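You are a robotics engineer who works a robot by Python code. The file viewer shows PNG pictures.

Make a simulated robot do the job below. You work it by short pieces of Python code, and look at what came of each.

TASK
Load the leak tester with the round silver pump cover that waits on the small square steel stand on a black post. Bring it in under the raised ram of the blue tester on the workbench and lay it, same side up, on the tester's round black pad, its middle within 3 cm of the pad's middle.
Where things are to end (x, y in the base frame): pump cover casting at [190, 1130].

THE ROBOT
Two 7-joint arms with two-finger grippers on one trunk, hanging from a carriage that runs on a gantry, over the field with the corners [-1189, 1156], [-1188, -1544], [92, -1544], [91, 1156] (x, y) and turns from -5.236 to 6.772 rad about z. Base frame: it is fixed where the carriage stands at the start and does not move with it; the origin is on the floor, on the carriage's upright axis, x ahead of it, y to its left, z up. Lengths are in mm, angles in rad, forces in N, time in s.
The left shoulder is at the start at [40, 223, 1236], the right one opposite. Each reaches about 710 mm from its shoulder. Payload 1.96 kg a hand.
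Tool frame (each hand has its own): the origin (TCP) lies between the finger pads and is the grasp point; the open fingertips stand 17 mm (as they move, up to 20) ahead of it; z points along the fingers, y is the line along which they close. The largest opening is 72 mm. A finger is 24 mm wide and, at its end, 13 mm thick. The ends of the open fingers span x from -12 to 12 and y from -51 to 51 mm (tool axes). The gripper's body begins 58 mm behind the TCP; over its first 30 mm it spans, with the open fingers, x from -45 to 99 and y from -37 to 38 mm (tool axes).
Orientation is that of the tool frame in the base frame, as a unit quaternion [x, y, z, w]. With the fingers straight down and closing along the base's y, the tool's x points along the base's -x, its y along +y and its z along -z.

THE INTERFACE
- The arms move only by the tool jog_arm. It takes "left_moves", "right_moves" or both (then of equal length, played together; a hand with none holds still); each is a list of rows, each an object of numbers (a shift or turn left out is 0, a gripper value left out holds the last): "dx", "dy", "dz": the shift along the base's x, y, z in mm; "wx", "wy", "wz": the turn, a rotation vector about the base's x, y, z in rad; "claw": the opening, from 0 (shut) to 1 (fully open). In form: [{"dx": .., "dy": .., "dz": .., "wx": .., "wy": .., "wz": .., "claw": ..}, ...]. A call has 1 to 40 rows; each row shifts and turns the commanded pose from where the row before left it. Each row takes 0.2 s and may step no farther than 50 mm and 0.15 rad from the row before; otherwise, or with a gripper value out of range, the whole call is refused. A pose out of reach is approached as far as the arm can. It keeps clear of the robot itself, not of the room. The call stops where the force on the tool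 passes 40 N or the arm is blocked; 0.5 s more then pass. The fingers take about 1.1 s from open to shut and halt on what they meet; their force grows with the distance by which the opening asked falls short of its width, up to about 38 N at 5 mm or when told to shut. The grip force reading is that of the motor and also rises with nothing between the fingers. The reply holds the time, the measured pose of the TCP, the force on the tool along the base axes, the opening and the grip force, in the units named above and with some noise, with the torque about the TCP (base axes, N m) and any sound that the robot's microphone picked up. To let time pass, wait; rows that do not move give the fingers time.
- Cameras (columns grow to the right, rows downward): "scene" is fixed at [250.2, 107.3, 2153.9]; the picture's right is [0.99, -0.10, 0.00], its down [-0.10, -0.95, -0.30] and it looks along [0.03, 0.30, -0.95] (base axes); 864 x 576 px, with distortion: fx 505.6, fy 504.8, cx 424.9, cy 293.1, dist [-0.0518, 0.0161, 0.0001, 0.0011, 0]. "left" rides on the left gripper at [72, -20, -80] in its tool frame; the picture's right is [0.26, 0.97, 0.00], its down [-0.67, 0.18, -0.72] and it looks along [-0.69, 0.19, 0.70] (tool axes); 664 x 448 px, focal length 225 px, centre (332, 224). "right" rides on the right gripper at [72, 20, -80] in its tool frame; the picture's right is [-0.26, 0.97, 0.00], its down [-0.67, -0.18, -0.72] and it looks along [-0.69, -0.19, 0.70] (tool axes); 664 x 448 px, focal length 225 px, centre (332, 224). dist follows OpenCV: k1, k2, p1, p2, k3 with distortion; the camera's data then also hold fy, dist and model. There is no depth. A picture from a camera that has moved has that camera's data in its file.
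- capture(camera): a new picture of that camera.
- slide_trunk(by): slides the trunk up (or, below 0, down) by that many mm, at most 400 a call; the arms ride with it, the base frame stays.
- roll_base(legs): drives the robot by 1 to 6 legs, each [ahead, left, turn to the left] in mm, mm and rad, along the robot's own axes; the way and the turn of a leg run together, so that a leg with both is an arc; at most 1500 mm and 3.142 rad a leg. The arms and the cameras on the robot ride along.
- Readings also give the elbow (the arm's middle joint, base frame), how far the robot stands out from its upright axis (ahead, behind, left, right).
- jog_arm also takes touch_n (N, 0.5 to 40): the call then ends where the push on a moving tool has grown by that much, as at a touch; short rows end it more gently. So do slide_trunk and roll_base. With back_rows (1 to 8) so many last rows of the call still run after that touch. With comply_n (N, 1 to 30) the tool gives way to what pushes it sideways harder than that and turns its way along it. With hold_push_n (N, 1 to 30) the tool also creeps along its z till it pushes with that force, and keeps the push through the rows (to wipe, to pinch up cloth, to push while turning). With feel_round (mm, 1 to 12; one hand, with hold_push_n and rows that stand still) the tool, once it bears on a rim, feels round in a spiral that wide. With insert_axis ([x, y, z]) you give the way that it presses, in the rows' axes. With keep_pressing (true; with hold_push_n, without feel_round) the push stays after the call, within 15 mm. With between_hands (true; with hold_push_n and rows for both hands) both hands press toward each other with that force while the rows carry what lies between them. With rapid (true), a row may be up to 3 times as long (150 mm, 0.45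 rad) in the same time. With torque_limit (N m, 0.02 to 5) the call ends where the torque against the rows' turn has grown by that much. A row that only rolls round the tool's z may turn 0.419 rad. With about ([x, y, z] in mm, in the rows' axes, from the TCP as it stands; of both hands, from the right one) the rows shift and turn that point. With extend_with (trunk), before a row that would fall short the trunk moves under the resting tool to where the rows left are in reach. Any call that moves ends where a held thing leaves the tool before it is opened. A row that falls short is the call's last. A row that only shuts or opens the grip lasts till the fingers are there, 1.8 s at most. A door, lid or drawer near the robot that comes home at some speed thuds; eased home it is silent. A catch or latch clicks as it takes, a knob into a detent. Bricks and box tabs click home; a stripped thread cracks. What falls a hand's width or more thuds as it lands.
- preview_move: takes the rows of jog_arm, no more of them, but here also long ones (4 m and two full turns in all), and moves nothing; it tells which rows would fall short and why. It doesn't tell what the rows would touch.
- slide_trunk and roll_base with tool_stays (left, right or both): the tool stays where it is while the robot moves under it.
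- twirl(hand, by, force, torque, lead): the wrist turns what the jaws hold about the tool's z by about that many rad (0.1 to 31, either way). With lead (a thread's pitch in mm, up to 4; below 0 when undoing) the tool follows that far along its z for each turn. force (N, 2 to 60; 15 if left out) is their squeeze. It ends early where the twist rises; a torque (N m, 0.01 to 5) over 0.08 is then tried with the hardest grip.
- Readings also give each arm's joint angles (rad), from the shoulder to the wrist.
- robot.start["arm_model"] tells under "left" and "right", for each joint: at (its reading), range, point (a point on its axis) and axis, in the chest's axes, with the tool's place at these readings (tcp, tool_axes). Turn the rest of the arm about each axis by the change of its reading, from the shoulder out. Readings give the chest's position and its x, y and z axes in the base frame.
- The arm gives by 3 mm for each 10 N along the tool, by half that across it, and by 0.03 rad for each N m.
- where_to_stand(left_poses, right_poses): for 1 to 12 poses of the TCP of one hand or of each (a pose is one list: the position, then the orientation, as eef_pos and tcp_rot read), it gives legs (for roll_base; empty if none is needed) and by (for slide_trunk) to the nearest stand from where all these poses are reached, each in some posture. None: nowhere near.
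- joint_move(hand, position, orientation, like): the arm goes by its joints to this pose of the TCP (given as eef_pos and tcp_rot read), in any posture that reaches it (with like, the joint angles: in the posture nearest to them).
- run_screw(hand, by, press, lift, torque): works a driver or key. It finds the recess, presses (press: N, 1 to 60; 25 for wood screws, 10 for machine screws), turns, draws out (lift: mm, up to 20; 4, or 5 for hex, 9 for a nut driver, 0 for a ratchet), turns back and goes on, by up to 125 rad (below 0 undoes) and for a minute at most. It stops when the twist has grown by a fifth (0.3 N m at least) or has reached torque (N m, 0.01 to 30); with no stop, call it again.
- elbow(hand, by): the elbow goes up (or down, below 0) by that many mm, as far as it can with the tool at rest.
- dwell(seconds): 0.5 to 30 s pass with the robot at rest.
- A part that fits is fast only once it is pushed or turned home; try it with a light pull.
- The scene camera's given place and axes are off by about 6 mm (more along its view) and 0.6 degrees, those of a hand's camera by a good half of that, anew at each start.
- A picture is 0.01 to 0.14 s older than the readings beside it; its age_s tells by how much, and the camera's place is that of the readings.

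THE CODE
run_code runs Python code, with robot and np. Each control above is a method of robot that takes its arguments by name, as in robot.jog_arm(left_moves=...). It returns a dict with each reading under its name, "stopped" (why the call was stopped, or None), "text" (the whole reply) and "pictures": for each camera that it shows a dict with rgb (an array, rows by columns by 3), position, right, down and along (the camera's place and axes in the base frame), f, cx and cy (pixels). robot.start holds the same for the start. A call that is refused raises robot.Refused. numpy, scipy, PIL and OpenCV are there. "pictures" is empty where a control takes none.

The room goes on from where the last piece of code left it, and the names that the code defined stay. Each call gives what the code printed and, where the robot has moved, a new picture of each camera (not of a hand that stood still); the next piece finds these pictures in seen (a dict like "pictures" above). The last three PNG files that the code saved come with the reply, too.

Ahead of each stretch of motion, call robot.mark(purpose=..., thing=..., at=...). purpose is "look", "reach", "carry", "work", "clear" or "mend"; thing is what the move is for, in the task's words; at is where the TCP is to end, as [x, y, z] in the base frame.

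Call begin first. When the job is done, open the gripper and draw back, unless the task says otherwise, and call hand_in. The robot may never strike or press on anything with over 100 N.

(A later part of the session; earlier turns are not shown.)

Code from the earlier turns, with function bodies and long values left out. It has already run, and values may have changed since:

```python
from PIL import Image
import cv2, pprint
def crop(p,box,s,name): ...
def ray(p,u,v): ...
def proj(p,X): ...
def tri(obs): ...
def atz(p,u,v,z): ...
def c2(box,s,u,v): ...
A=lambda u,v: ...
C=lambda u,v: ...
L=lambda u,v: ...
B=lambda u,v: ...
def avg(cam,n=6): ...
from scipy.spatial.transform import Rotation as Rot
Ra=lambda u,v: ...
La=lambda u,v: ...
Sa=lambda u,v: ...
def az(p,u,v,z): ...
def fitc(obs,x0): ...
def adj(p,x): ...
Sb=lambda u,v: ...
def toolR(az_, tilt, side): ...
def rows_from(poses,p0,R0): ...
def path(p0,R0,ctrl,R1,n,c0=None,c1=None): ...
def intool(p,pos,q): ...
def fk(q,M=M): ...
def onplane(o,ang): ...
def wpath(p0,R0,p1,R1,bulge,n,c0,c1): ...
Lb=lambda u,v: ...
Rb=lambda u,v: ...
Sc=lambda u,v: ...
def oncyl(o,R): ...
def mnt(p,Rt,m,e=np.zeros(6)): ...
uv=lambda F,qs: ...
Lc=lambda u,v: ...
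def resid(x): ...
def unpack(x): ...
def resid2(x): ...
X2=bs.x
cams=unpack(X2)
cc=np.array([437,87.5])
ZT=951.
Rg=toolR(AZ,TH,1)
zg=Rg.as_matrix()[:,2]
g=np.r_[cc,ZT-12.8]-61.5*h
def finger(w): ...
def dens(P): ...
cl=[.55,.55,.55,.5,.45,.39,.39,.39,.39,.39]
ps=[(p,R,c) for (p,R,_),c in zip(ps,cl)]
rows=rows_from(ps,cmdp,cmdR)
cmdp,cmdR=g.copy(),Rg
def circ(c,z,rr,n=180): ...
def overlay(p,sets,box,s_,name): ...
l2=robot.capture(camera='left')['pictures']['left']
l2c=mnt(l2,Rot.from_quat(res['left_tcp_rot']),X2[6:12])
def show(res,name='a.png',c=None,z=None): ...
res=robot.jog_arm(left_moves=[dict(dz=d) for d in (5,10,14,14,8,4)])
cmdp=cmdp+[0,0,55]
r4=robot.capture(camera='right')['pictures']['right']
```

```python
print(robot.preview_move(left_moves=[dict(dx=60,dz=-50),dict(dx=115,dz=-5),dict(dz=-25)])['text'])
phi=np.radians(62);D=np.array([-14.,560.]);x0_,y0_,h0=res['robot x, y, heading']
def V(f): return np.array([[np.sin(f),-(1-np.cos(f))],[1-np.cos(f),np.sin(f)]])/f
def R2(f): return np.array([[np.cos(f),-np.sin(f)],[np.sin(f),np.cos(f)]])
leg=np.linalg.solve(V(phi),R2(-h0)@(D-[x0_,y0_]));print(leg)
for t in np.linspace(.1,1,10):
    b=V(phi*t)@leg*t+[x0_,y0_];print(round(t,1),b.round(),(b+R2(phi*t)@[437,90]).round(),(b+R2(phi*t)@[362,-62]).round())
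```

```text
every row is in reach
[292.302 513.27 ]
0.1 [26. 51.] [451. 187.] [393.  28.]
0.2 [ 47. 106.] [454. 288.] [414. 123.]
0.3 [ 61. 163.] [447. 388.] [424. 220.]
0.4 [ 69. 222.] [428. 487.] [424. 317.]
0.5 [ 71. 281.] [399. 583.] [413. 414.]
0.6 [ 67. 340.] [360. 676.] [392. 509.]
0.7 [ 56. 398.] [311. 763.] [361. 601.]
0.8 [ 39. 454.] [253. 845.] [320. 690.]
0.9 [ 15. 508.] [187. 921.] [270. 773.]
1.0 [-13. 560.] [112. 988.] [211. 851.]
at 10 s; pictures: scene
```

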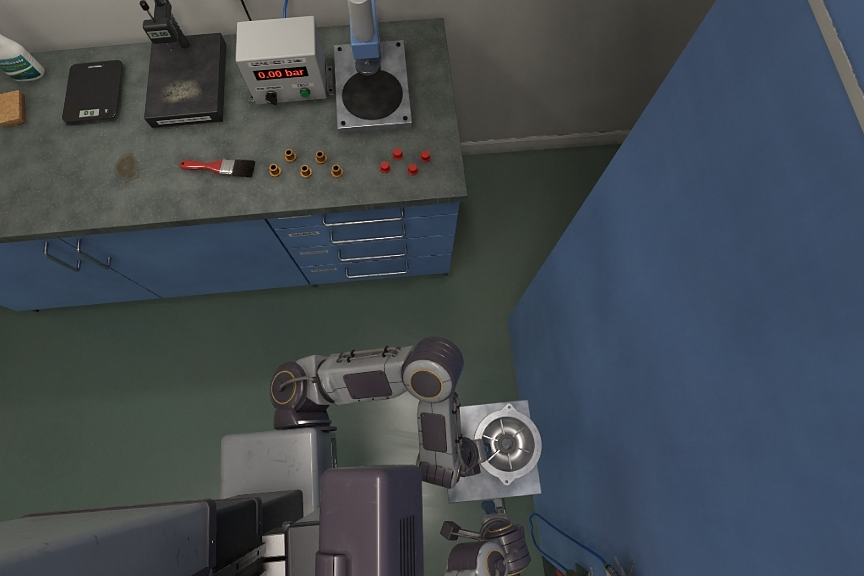

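```python
robot.mark(purpose="carry",thing="round silver pump cover",at=[90.,930.,996.])
res=robot.roll_base(legs=[[float(leg[0]),float(leg[1]),float(phi)]]);print(res['text']);res5=res
```

```text
time: 13.5
left_eef_pos: [90.9, 933.9, 995.6]
left_tcp_rot: [0.194, 0.944, 0.259, 0.058]
left_contact_force: [-0.4, 0.0, -13.1]
left_torque: [-0.71, 0.29, 0.01]
left_gripper_width: 6.9
left_grip_force: 38.0
left_joint angles: [2.082, 0.066, 0.897, 2.112, 1.018, 0.335, -1.105]
left_elbow: [-74.9, 914.0, 1345.7]
right_eef_pos: [213.4, 853.5, 1143.0]
right_tcp_rot: [-0.512, 0.859, 0.0, 0.0]
right_contact_force: [0.6, 0.3, -0.3]
right_torque: [-0.04, -0.03, 0.0]
right_gripper_width: 71.9
right_grip_force: 0.1
right_joint angles: [2.609, 0.035, 0.752, 1.805, 0.599, -0.857, 0.192]
right_elbow: [263.9, 629.8, 1447.0]
trunk travel left (down, up): [-559.0, 281.0]
robot x, y, heading: [-13.6, 563.8, 1.071]
stands out: [407.0, 94.0, 291.0, 287.0]
chest position: [-14.2, 564.1, 1235.2]
chest axes: [[0.4761, 0.8794, -0.0005], [-0.8794, 0.4761, 0.0], [0.0003, 0.0005, 1.0]]
cut short: leg 1
at 13 s; pictures: scene, right, left
```

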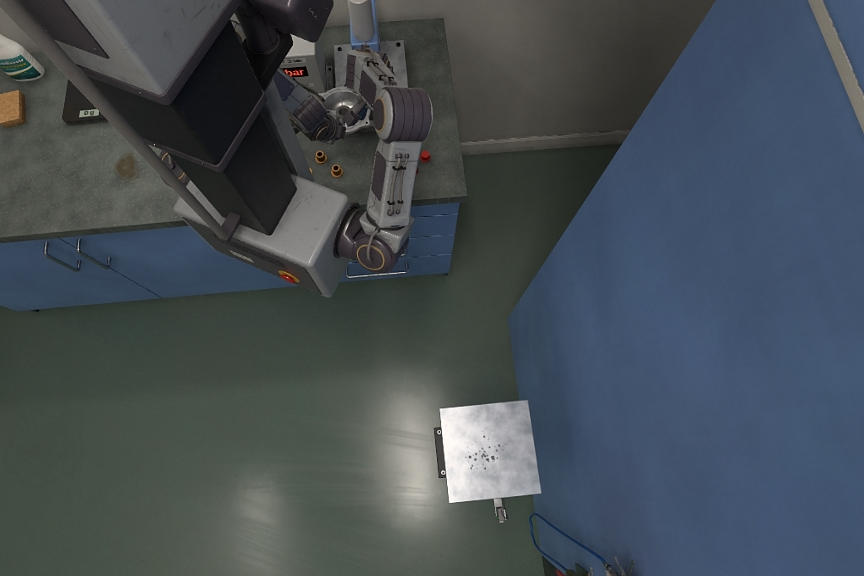

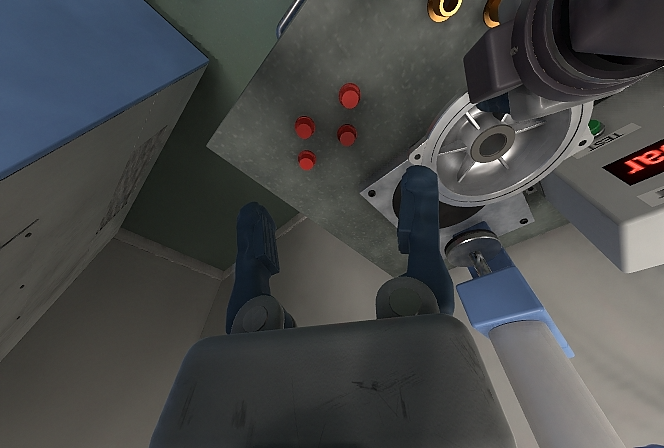

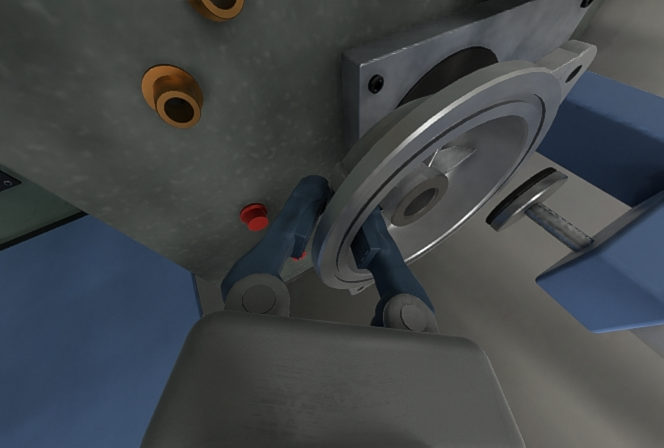

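```python
l5=mnt(seen['left'],Rot.from_quat(res['left_tcp_rot']),X2[6:12]);r5=mnt(seen['right'],Rot.from_quat(res['right_tcp_rot']),X2[:6]);sc3=cams['s0']
overlay(l5,[],(330,0,664,340),4,'a.png')
overlay(r5,[],(340,140,580,370),6,'b.png')
```

```text
at 13 s; pictures: a.png, b.png
```

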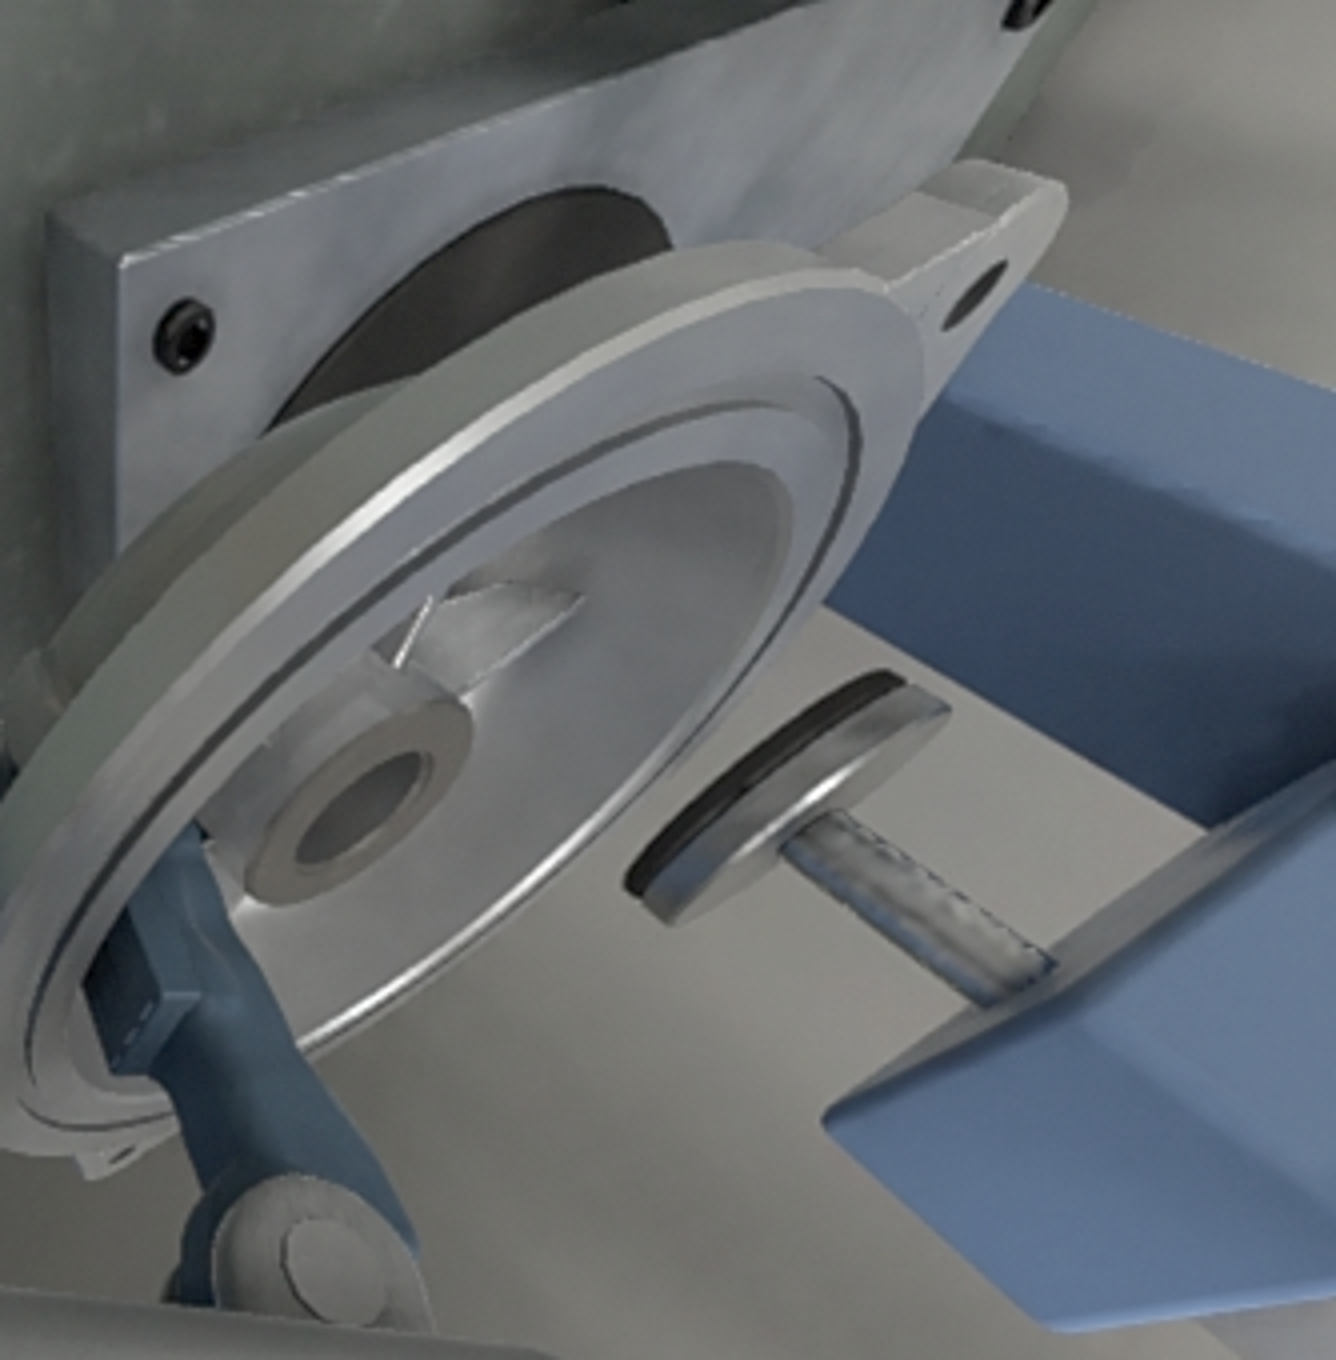

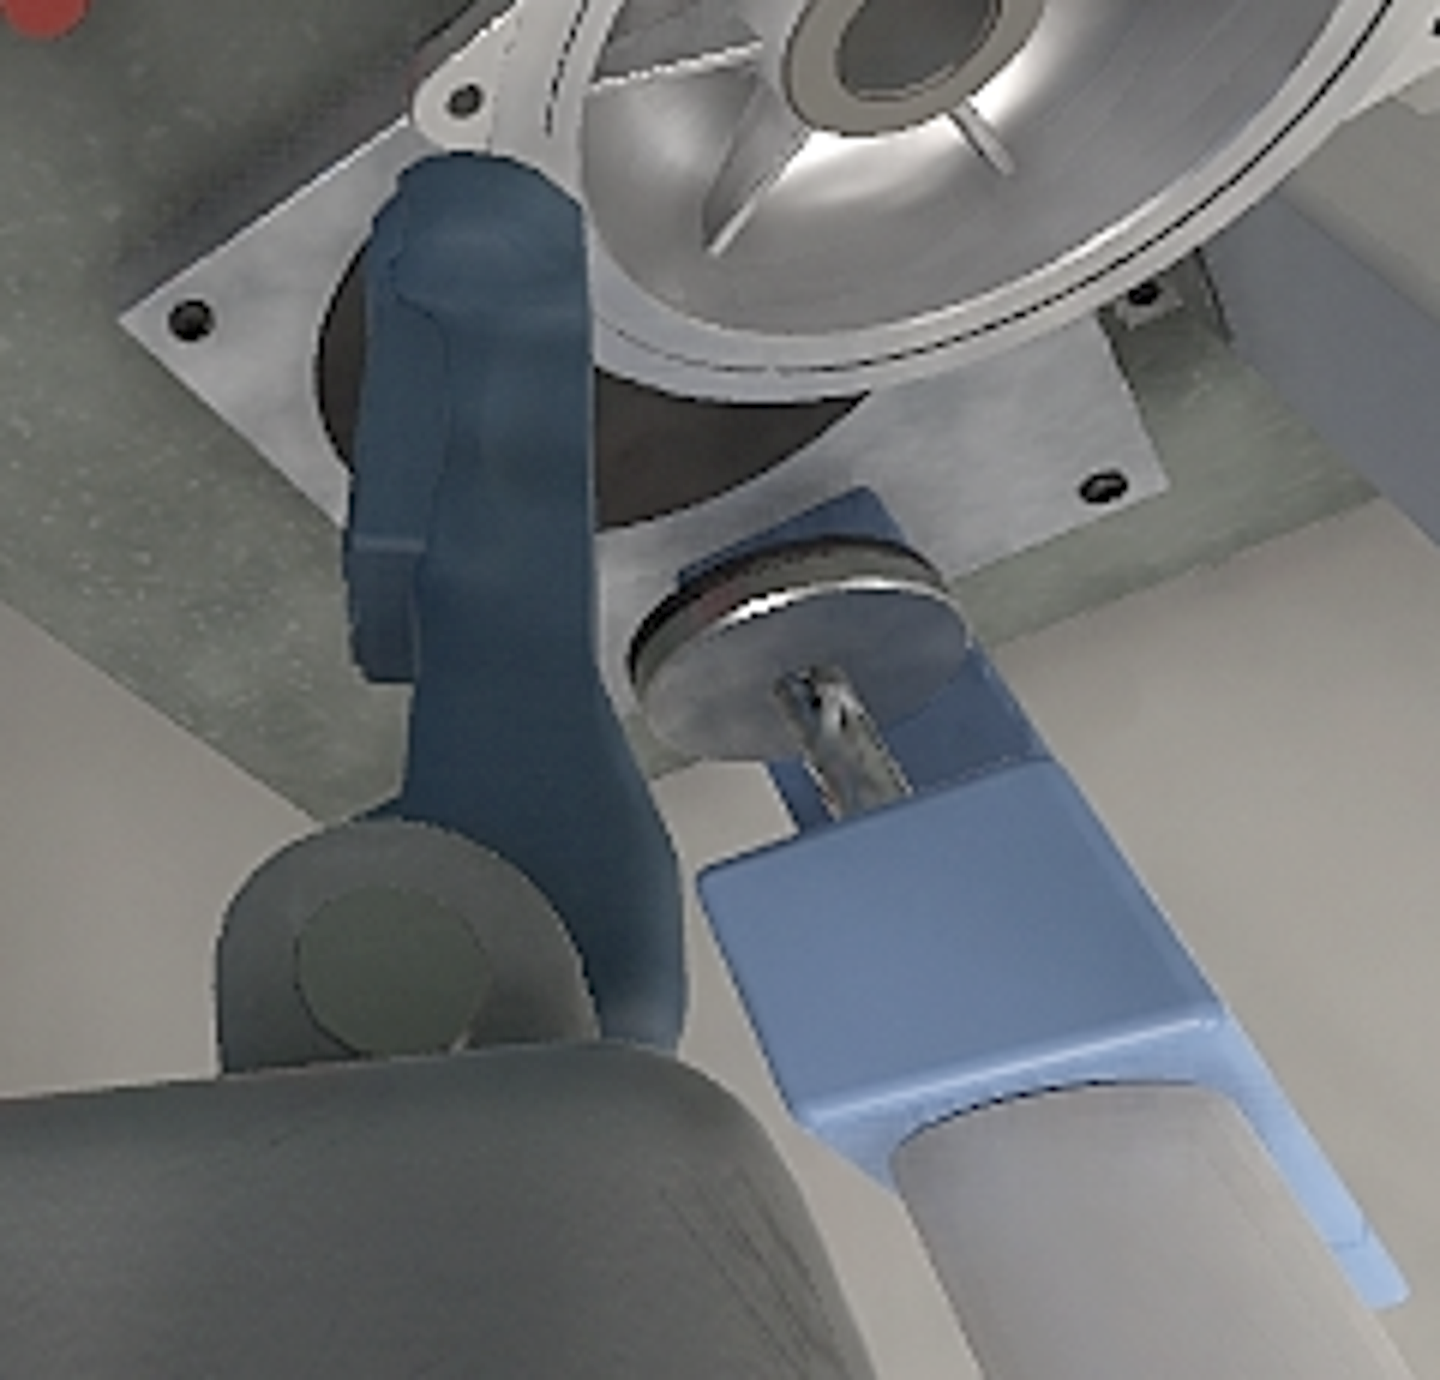

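```python
L5=lambda u,v:(l5,)+c2((330,0),4,u,v);R5=lambda u,v:(r5,)+c2((340,140),6,u,v);S5=lambda u,v:(sc3,)+c2((325,0),9,u,v)
print('plate FL',tri([L5(123,264),S5(117,1157)]),'bolt FL',tri([L5(192,338),S5(163,1105)]))
print('plate FR',tri([R5(120,321),S5(779,1102)]),'bolt FR',tri([R5(192,320),S5(722,1060)]))
print('bolt BL',tri([L5(1028,8),R5(1104,488),S5(131,440)]),tri([L5(1028,8),R5(1104,488)]))
print('ram top',tri([L5(810,828),R5(808,678),S5(386,566)]),tri([L5(810,828),R5(808,678)]))
print('head low R',tri([L5(822,1122),R5(697,875),S5(487,518)]),'head low L',tri([L5(1075,1005),R5(1052,760),S5(260,533)]))
print('head top R',tri([L5(1052,1332),R5(800,1118),S5(475,390)]))
rc=tri([L5(810,828),R5(808,678)])[0];c1=rc[:2]
print('ram underside',[oncyl(L5(*q),33) for q in [(640,855),(700,790),(770,728),(850,680)]],[oncyl(R5(*q),33) for q in [(680,590),(760,548),(850,535)]])
obs=[L5(*q) for q in [(275,420),(380,295),(480,220),(590,186),(660,220)]]+[R5(*q) for q in [(360,255),(315,370),(350,470),(610,530),(750,480),(865,398)]]
print('pad hands',fitc(obs,[190,1130,890,90]))
print('pad all',fitc(obs+[S5(*q) for q in [(153,860),(200,990),(300,1060),(430,1080),(580,1035),(670,940),(699,830),(650,710),(520,635),(290,665),(200,740)]],[190,1130,890,90]))
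print('cover ears',tri([L5(976,294),(r5,582.5,143.5)]),tri([L5(122,1155),R5(465,101)]))
print('cover groove',fitc([L5(*q) for q in [(750,403),(858,440),(790,605),(110,1128),(28,1050),(190,790),(450,520)]]+[R5(*q) for q in [(560,60),(640,350),(800,371),(1000,322),(1200,195),(1380,10)]],[113,990,1010,65.8]))
```

```text
plate FL (array([  86.4, 1020. ,  884.4]), [0.7, 0.7]) bolt FL (array([ 103. , 1034.4,  889.8]), [0.4, 0.4])
plate FR (array([ 305.3, 1026. ,  879.8]), [2.5, 2.5]) bolt FR (array([ 287.5, 1040.4,  883.2]), [1.4, 1.4])
bolt BL (array([ 102.1, 1303.3,  896.4]), [3.0, 4.2, 1.8]) (array([ 101. , 1300.6,  897.8]), [3.5, 3.5])
ram top (array([ 192.5, 1125.9, 1026.2]), [0.6, 3.1, 3.5]) (array([ 190.9, 1126.3, 1027.2]), [1.4, 1.4])
head low R (array([ 226.1, 1093.4, 1078.3]), [0.5, 3.2, 3.1]) head low L (array([ 159.6, 1092.9, 1079.3]), [1.3, 3.5, 2.6])
head top R (array([ 226. , 1092.1, 1129.3]), [0.6, 3.1, 3.5])
ram underside [(1009.2, -76), (1009.0, -118), (1008.4, -149), (1009.6, 176)] [(1012.8, -69), (1012.1, -104), (1011.9, -138)]
pad hands (array([ 191.9, 1130.3,  893.1,   92.6]), np.float64(5.1))
pad all (array([ 193.7, 1128. ,  892.5,   92.5]), np.float64(5.8))
cover ears (array([  52.6, 1040. , 1012.4]), [1.6, 1.6]) (array([ 176.6,  940.5, 1012.3]), [1.4, 1.4])
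cover groove (array([ 115.7,  991.8, 1011.2,   67.2]), np.float64(3.3))
at 13 s; pictures: none, as the robot has not moved
```

```python
pm=np.array(res['left_eef_pos']);Rm=Rot.from_quat(res['left_tcp_rot'])
Dxy=np.r_[np.array([191,1129.5])-[114.8,990.6],0]
P1=pm+Dxy;P1[2]=934
c_=lambda f,z:np.r_[(pm+f*Dxy)[:2],z]
ps=path(pm,Rm,[c_(.2,950),c_(.5,936),c_(.93,942),P1],Rm,14)
print(np.array([p for p,_,_ in ps]).round())
rows=rows_from(ps,pm,Rm)
pv=robot.preview_move(left_moves=rows+[dict(dz=-20)])['text'];print(pv)
if pv.startswith('every row'):
    robot.mark(purpose="carry",thing="round silver pump cover",at=[float(P1[0]),float(P1[1]),923.])
    res=robot.jog_arm(left_moves=rows);print(res['text'])
```

```text
[[  94.  939.  988.]
 [  97.  946.  979.]
 [ 102.  955.  970.]
 [ 108.  966.  962.]
 [ 115.  978.  955.]
 [ 123.  993.  949.]
 [ 131. 1008.  945.]
 [ 140. 1023.  942.]
 [ 148. 1037.  940.]
 [ 154. 1049.  939.]
 [ 160. 1059.  938.]
 [ 164. 1066.  936.]
 [ 166. 1071.  935.]
 [ 167. 1073.  934.]]
every row is in reach
time: 17.5
left_eef_pos: [168.8, 1071.6, 933.8]
left_tcp_rot: [0.194, 0.944, 0.259, 0.058]
left_contact_force: [0.4, -0.5, -11.9]
left_torque: [-0.69, 0.27, 0.01]
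left_gripper_width: 6.2
left_grip_force: 37.6
left_joint angles: [1.765, -0.042, 0.689, 1.22, 0.696, 0.073, -1.669]
left_elbow: [-39.3, 920.5, 1263.7]
right_eef_pos: [213.1, 853.6, 1142.9]
right_tcp_rot: [-0.512, 0.859, 0.0, 0.0]
right_contact_force: [0.2, 0.9, -0.2]
right_torque: [0.03, 0.02, 0.01]
right_gripper_width: 71.9
right_grip_force: 0.0
right_joint angles: [2.609, 0.035, 0.752, 1.805, 0.599, -0.857, 0.192]
right_elbow: [263.1, 630.3, 1450.2]
left joints allow a turn about the tool's z of: [1.745, -6.283]
trunk travel left (down, up): [-559.0, 281.0]
robot x, y, heading: [-13.8, 564.1, 1.071]
stands out: [558.0, 94.0, 283.0, 287.0]
chest position: [-14.4, 564.1, 1235.0]
chest axes: [[0.4759, 0.8795, -0.0008], [-0.8795, 0.4759, -0.0001], [0.0003, 0.0008, 1.0]]
at 17 s; pictures: scene, left
```

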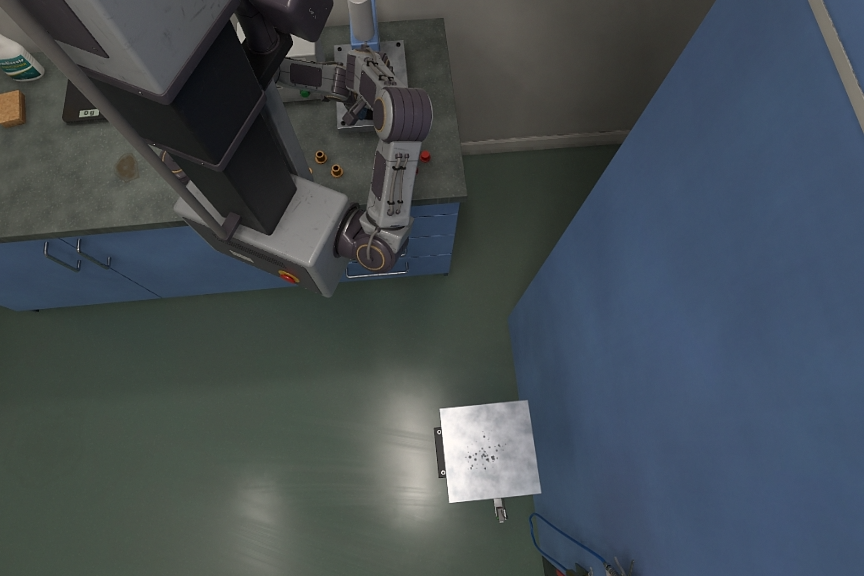

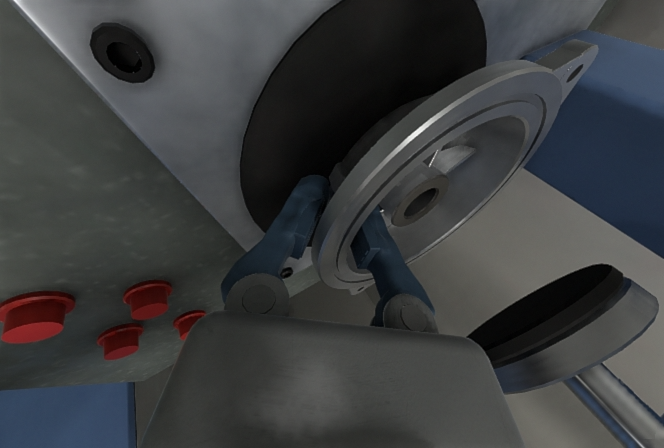

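```python
l6=mnt(seen['left'],Rot.from_quat(res['left_tcp_rot']),X2[6:12])
o6=[(l6,)+q for q in [(340,1),(295,40),(258,100),(240,165),(248,210),(262,230),(478,1),(487,45)]]
print('pad',fitc(o6+obs[:5],[190,1130,890,90]),'bolt',tri([(l6,124,55),L5(192,338)]))
robot.mark(purpose="carry",thing="round silver pump cover",at=[168.,1072.,922.])
res=robot.jog_arm(left_moves=[dict(dz=-3)]*2+[dict(dz=-2)]*9,touch_n=6);print(res['text'])
```

```text
pad (array([ 190.7, 1124.9,  893.5,   91.1]), np.float64(1.6)) bolt (array([  99.2, 1031.3,  894.8]), [0.7, 0.7])
time: 19.3
left_eef_pos: [167.2, 1072.5, 924.3]
left_tcp_rot: [0.194, 0.944, 0.259, 0.058]
left_contact_force: [0.6, -0.2, -12.2]
left_torque: [-0.69, 0.27, 0.01]
left_gripper_width: 6.2
left_grip_force: 38.1
left_joint angles: [1.744, -0.052, 0.675, 1.204, 0.682, 0.08, -1.667]
left_elbow: [-39.8, 918.1, 1256.0]
right_eef_pos: [213.2, 853.6, 1142.9]
right_tcp_rot: [-0.512, 0.859, 0.0, 0.0]
right_contact_force: [0.0, 0.5, 0.0]
right_torque: [-0.01, -0.01, -0.01]
right_gripper_width: 71.9
right_grip_force: 0.0
right_joint angles: [2.609, 0.035, 0.752, 1.805, 0.599, -0.857, 0.192]
right_elbow: [263.1, 630.3, 1450.2]
left joints allow a turn about the tool's z of: [1.745, -6.283]
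trunk travel left (down, up): [-558.0, 282.0]
robot x, y, heading: [-13.8, 564.1, 1.071]
stands out: [557.0, 94.0, 282.0, 287.0]
chest position: [-14.3, 564.1, 1234.9]
chest axes: [[0.4759, 0.8795, -0.0008], [-0.8795, 0.4759, -0.0001], [0.0002, 0.0008, 1.0]]
stopped in row 7 (left hand): the force on the tool changed by as much as was asked; the commanded pose now lies on the row's line, as far along as the tool got
at 19 s; pictures: scene, left
```

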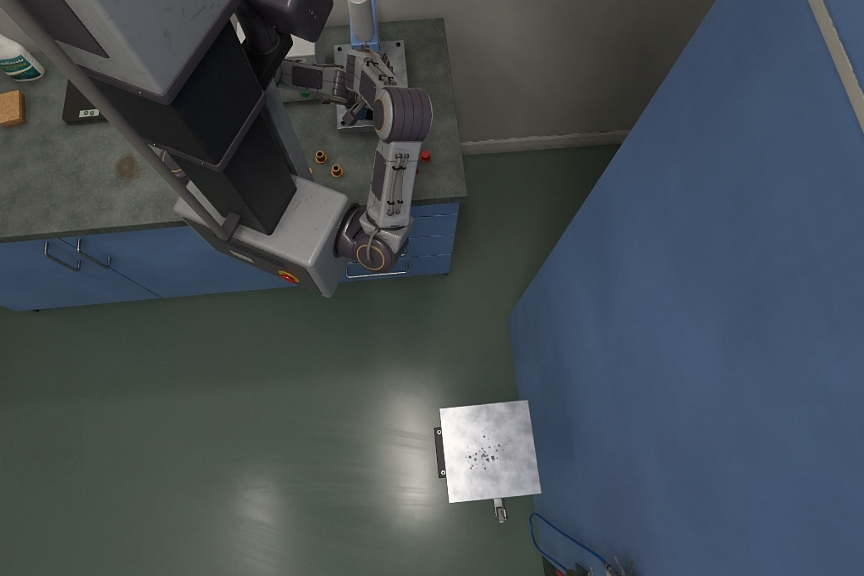

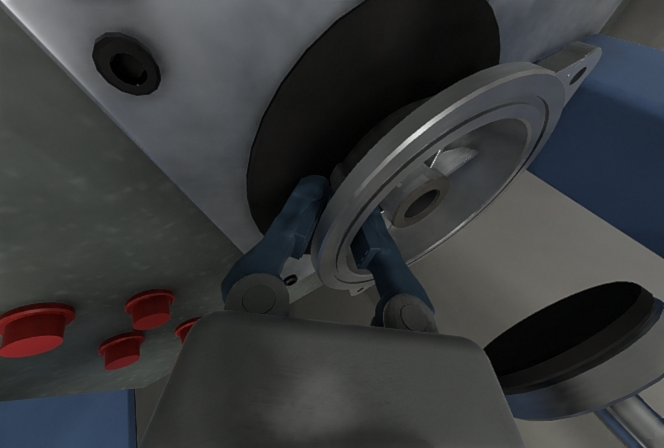

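```python
robot.mark(purpose="carry",thing="round silver pump cover",at=[167.,1072.5,922.])
res=robot.jog_arm(left_moves=[dict(dz=-1.5),dict(dz=-1.5)]);print(res['text'][:330])
```

```text
time: 19.9
left_eef_pos: [167.4, 1073.1, 924.1]
left_tcp_rot: [0.195, 0.944, 0.26, 0.057]
left_contact_force: [-1.2, -0.9, -7.4]
left_torque: [-0.56, 0.2, -0.01]
left_gripper_width: 6.2
left_grip_force: 37.8
left_joint angles: [1.74, -0.054, 0.674, 1.197, 0.681, 0.082, -1.667]
left_elbow: [-39.8, 918.1, 1256.0]
right_eef_pos: [2
at 20 s; pictures: scene
```

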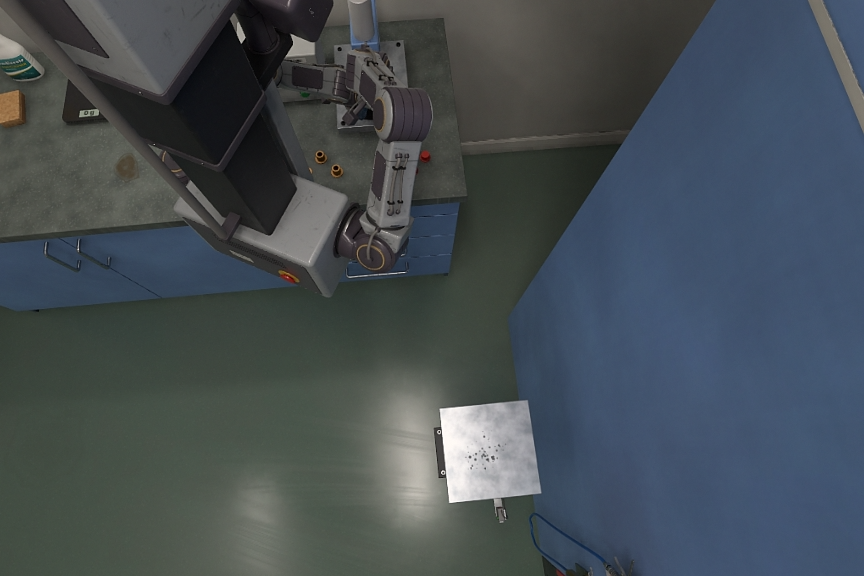

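```python
robot.mark(purpose="clear",thing="round silver pump cover",at=[167.,1073.,925.])
res=robot.jog_arm(left_moves=[dict(claw=0.39)]);print(res['text'][:330]);print(res['text'][-200:])
l7=mnt(robot.capture(camera='left')['pictures']['left'],Rot.from_quat(res['left_tcp_rot']),X2[6:12])
overlay(l7,[],(200,0,620,330),3,'a.png')
```

```text
time: 21.9
left_eef_pos: [166.9, 1071.8, 922.9]
left_tcp_rot: [0.195, 0.944, 0.259, 0.056]
left_contact_force: [0.8, 0.5, -0.5]
left_mean force: [0.02, -0.21, -1.77]
left_torque: [-0.06, 0.02, -0.03]
left_gripper_width: 28.5
left_grip_force: 0.1
left_joint angles: [1.742, -0.054, 0.672, 1.21, 0.682, 0.087, -1.66]
left_elbow: [-4
]
robot x, y, heading: [-13.8, 564.1, 1.071]
stands out: [568.0, 94.0, 282.0, 287.0]
chest position: [-14.4, 564.6, 1234.2]
chest axes: [[0.4759, 0.8795, 0.0], [-0.8795, 0.4759, 0.0], [0.0, 0.0, 1.0]]
at 22 s; pictures: scene, left, a.png
```

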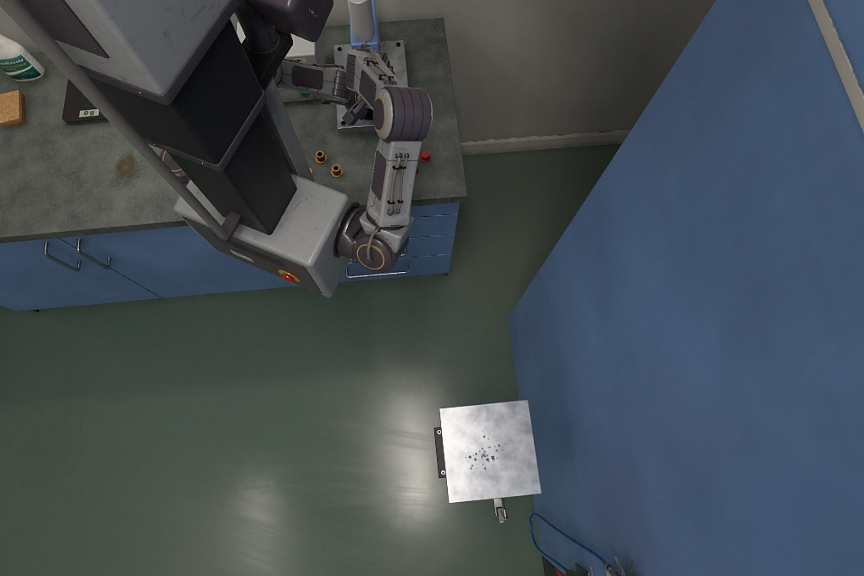

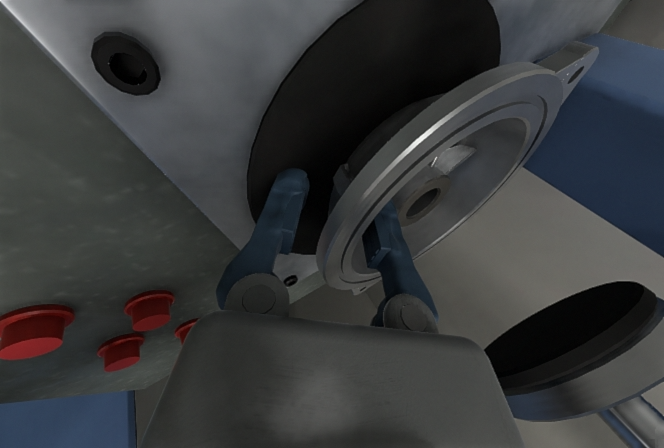

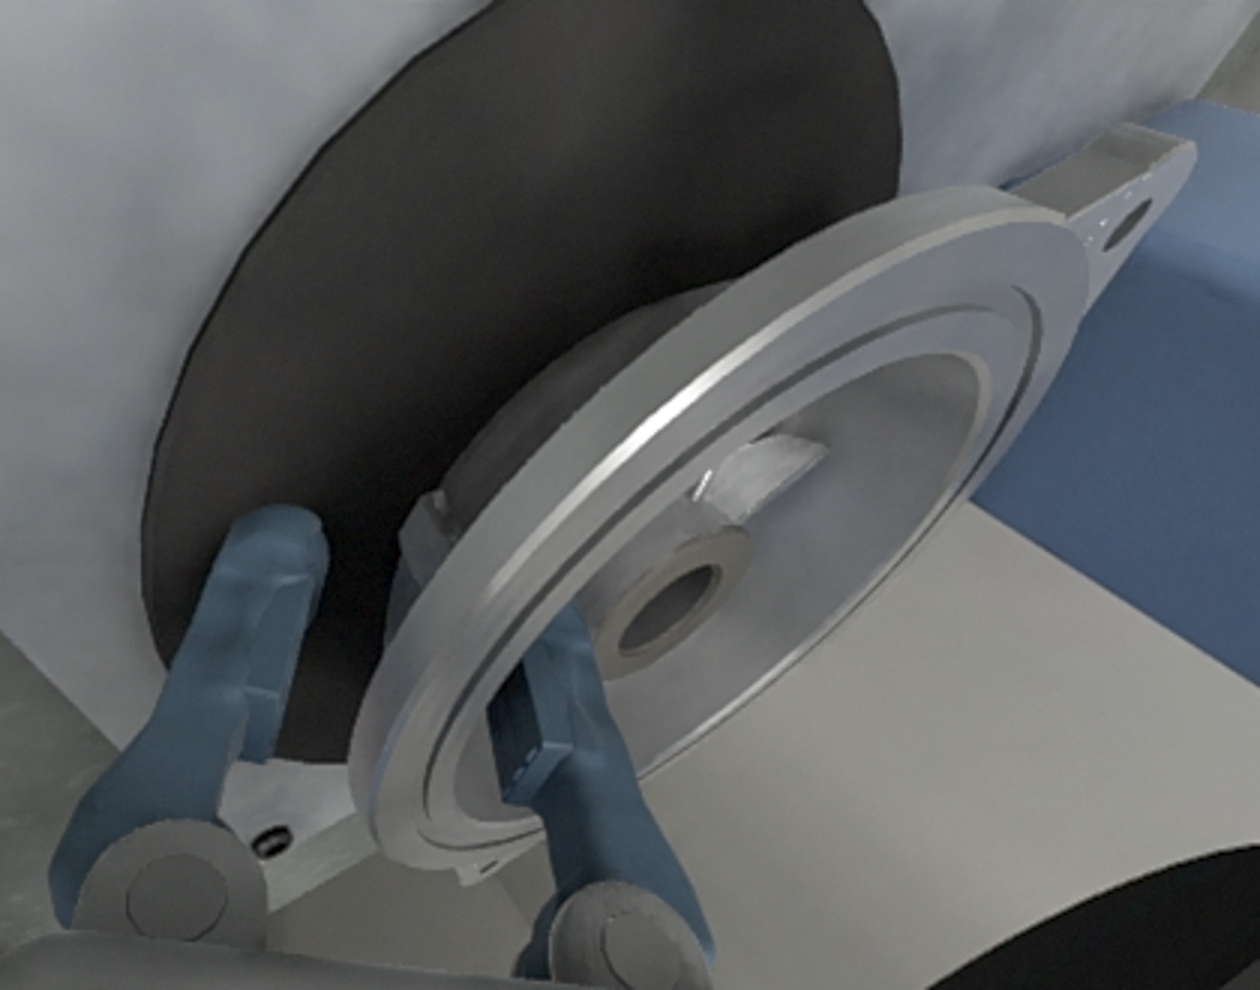

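```python
pm=np.array(res['left_eef_pos']);Rm=Rot.from_quat(res['left_tcp_rot']);Mx=Rm.as_matrix();zt,yt=Mx[:,2],Mx[:,1]
hh=np.r_[zt[:2]/np.linalg.norm(zt[:2]),0]
Pe=pm-150*hh+[0,0,95]
ps=path(pm,Rm,[pm-20*zt+5*yt,pm-75*zt+10*yt,Pe+50*hh-[0,0,5],Pe],Rm,12)
cl=[.39]*6+[.5,.65,.8,.92,1,1]
ps=[(p,R,c) for (p,R,_),c in zip(ps,cl)]
for p,_,c in ps: print(((p-pm)@Mx).round(1),c)
rows=rows_from(ps,pm,Rm)
pv=robot.preview_move(left_moves=rows)['text'];print(pv)
if pv.startswith('every row'):
    robot.mark(purpose="clear",thing="round silver pump cover",at=[float(v) for v in Pe])
    res=robot.jog_arm(left_moves=rows);print(res['text'])
    l8=mnt(robot.capture(camera='left')['pictures']['left'],Rot.from_quat(res['left_tcp_rot']),X2[6:12])
    r8=mnt(robot.capture(camera='right')['pictures']['right'],Rot.from_quat(res['right_tcp_rot']),X2[:6])
    sets=[(circ([190,1130],891,92),(255,0,0)),(circ([190,1130],940,65.8),(0,255,0))]
    overlay(l8,sets,(300,0,620,280),4,'a.png');overlay(r8,sets,(340,90,580,300),5,'b.png')
```

```text
[ 0.   1.  -4.7] 0.39
[  0.    2.  -12.4] 0.39
[  0.    2.4 -23.7] 0.39
[  0.    1.1 -38.5] 0.39
[  0.1  -2.8 -56. ] 0.39
[  0.1 -10.  -75.1] 0.39
[  0.2 -20.4 -94.6] 0.5
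[   0.3  -33.2 -112.9] 0.65
[   0.5  -47.1 -129. ] 0.8
[   0.6  -60.5 -142.1] 0.92
[   0.7  -71.9 -151.8] 1
[   0.7  -80.4 -158.3] 1
every row is in reach
time: 24.7
left_eef_pos: [107.9, 933.5, 1014.8]
left_tcp_rot: [0.194, 0.944, 0.262, 0.059]
left_contact_force: [0.2, 1.1, 0.2]
left_torque: [0.01, -0.01, 0.04]
left_gripper_width: 72.0
left_grip_force: 0.0
left_joint angles: [2.155, 0.028, 0.92, 2.079, 1.0, 0.244, -1.101]
left_elbow: [-68.6, 897.6, 1365.8]
right_eef_pos: [213.4, 853.6, 1141.7]
right_tcp_rot: [-0.512, 0.859, 0.0, 0.0]
right_contact_force: [0.5, -0.4, -0.5]
right_torque: [0.0, -0.02, 0.01]
right_gripper_width: 71.9
right_grip_force: 0.0
right_joint angles: [2.609, 0.035, 0.752, 1.805, 0.599, -0.857, 0.192]
right_elbow: [263.1, 630.3, 1450.2]
left joints allow a turn about the tool's z of: [2.094, -4.189]
trunk travel left (down, up): [-558.0, 282.0]
robot x, y, heading: [-13.8, 564.1, 1.071]
stands out: [436.0, 94.0, 287.0, 287.0]
chest position: [-14.4, 564.6, 1234.3]
chest axes: [[0.4759, 0.8795, 0.0], [-0.8795, 0.4759, 0.0], [0.0, 0.0, 1.0]]
at 25 s; pictures: scene, left, a.png, b.png
```

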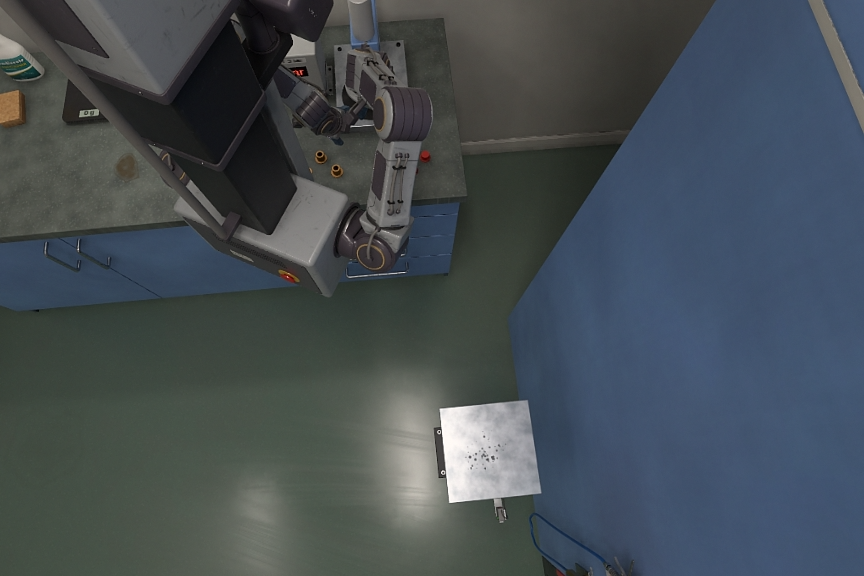

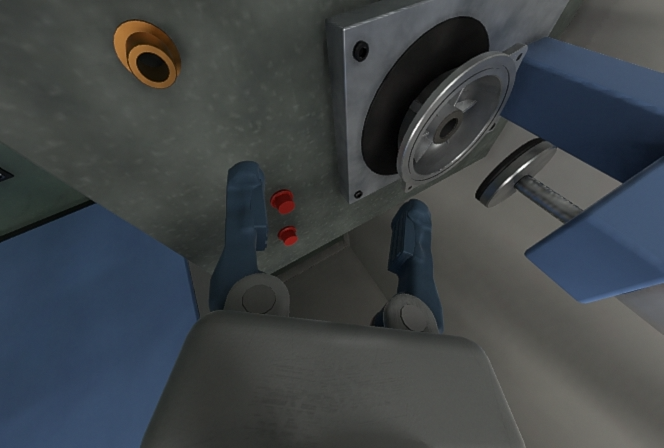

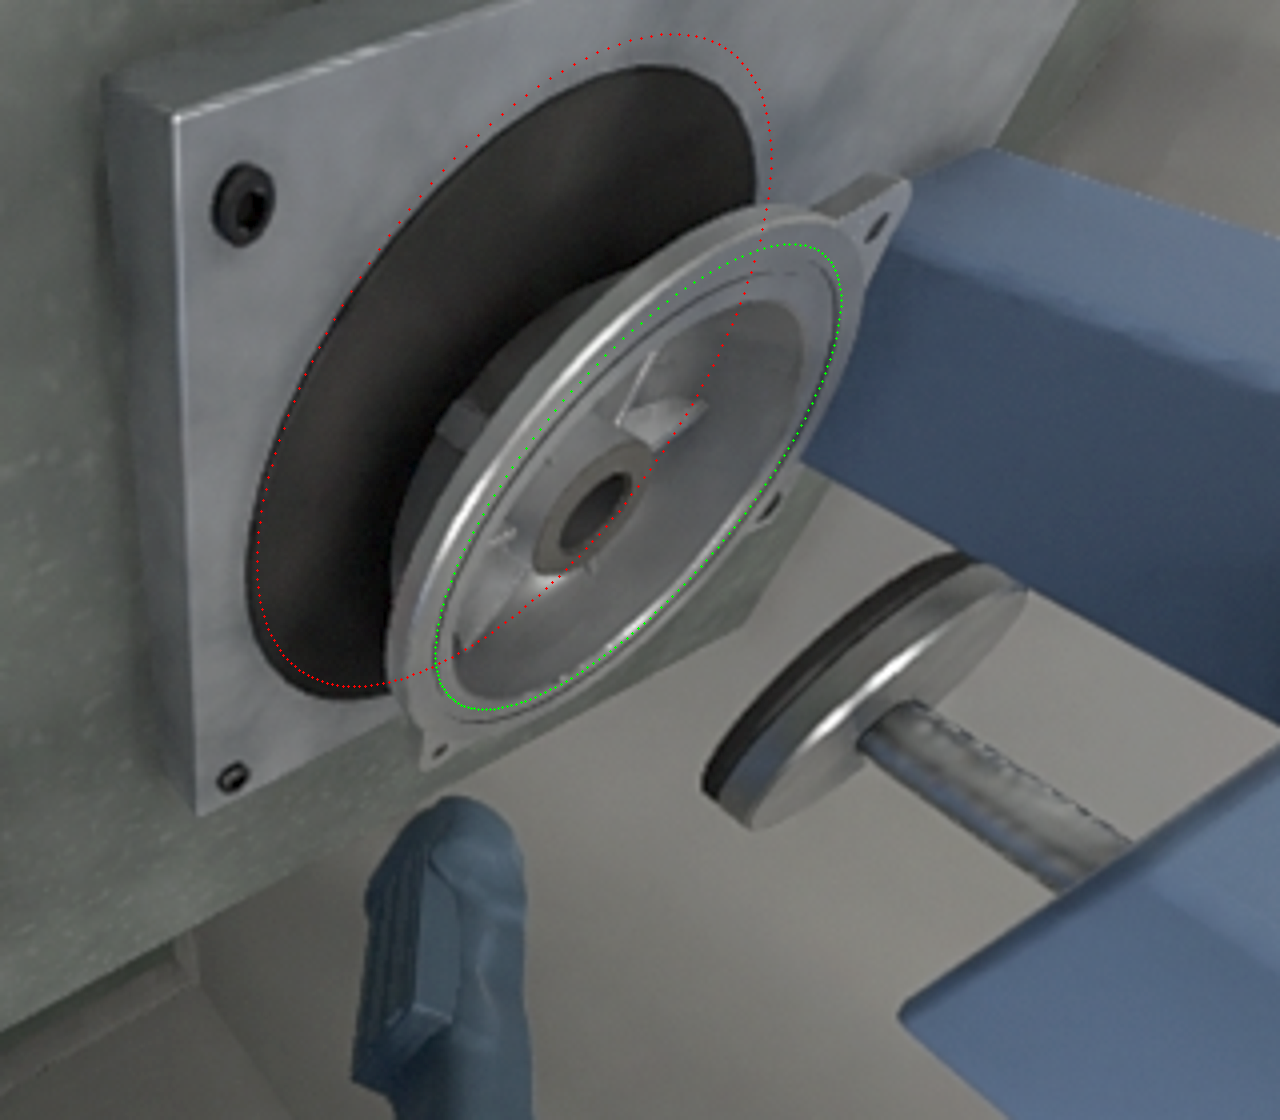

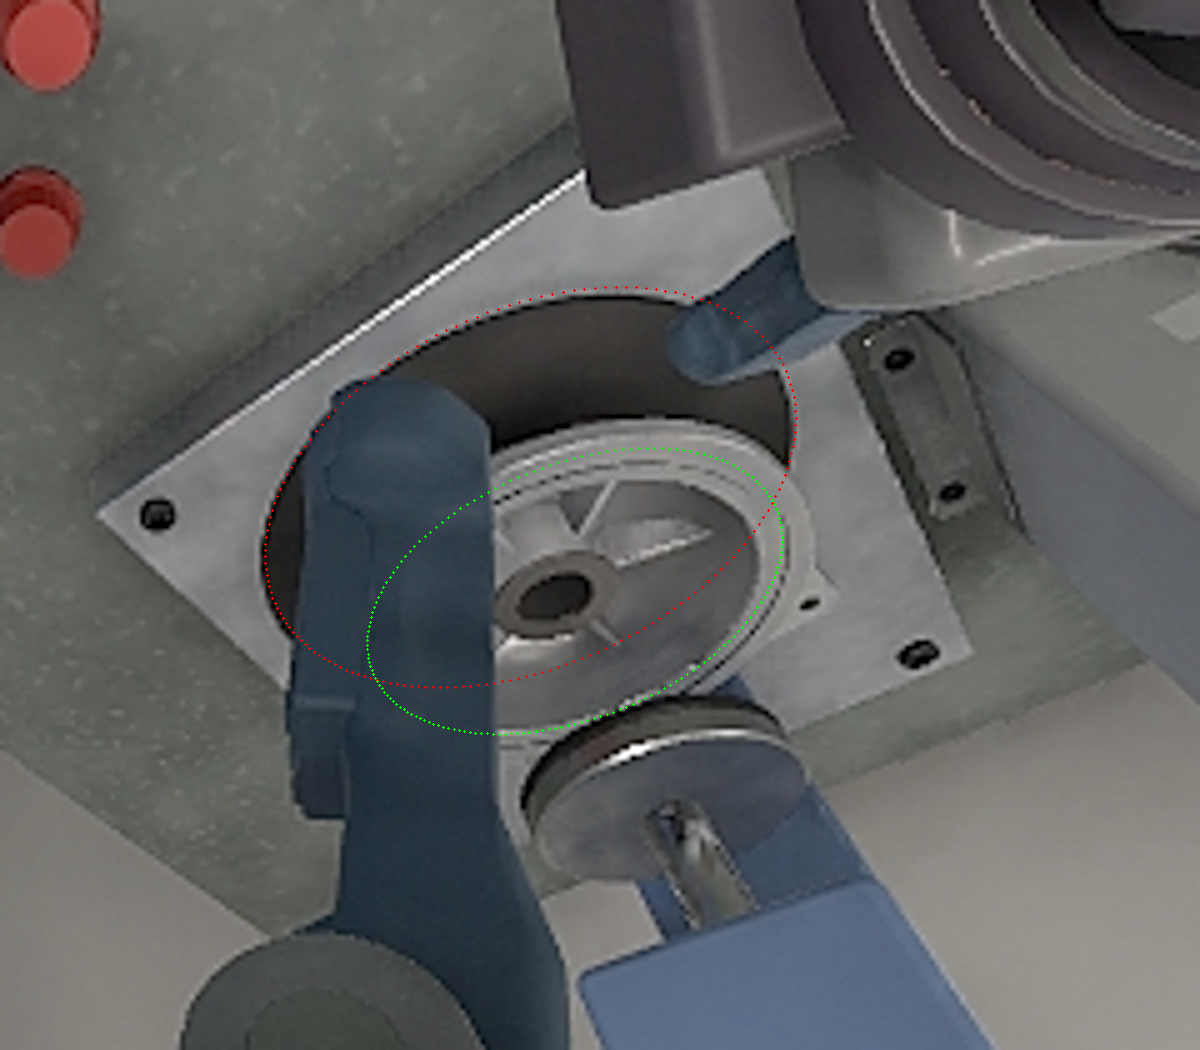

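```python
L8=lambda u,v:(l8,)+c2((300,0),4,u,v);R8=lambda u,v:(r8,)+c2((340,90),5,u,v)
pad=fitc([L8(*q) for q in [(650,65),(755,180),(520,110),(400,225),(300,385),(246,580),(275,670),(350,700)]]+[R8(*q) for q in [(610,295),(480,320),(390,370),(260,560),(290,640),(793,430)]],[190,1130,890,90])
cov=fitc([L8(*q) for q in [(780,272),(836,335),(700,305),(560,430),(470,565),(437,680),(475,722),(570,688),(760,495)]]+[R8(*q) for q in [(640,463),(740,483),(786,555),(740,650),(640,712),(510,747),(510,495)]],[190,1130,940,65])
print(pad,cov,'offset',np.linalg.norm(pad[0][:2]-cov[0][:2]))
Image.fromarray(r8['rgb']).save('a.png')
```

```text
(array([ 192.2, 1125.9,  893.5,   91.3]), np.float64(3.5)) (array([ 194. , 1132.5,  941.2,   66.3]), np.float64(5.7)) offset 6.841052550594743
at 25 s; pictures: a.png
```

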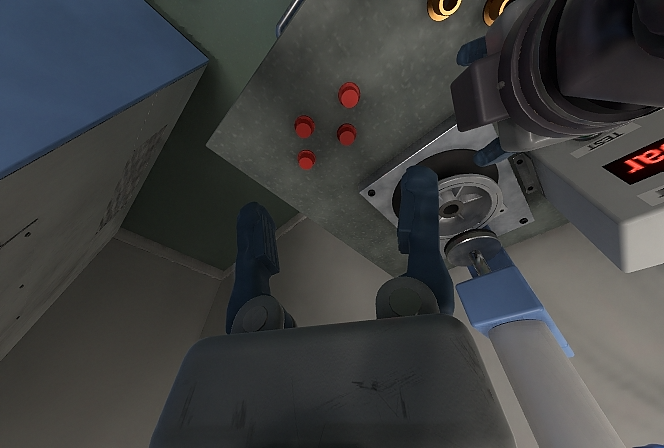

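Request:
hand_in()

```text
Handed in.
```

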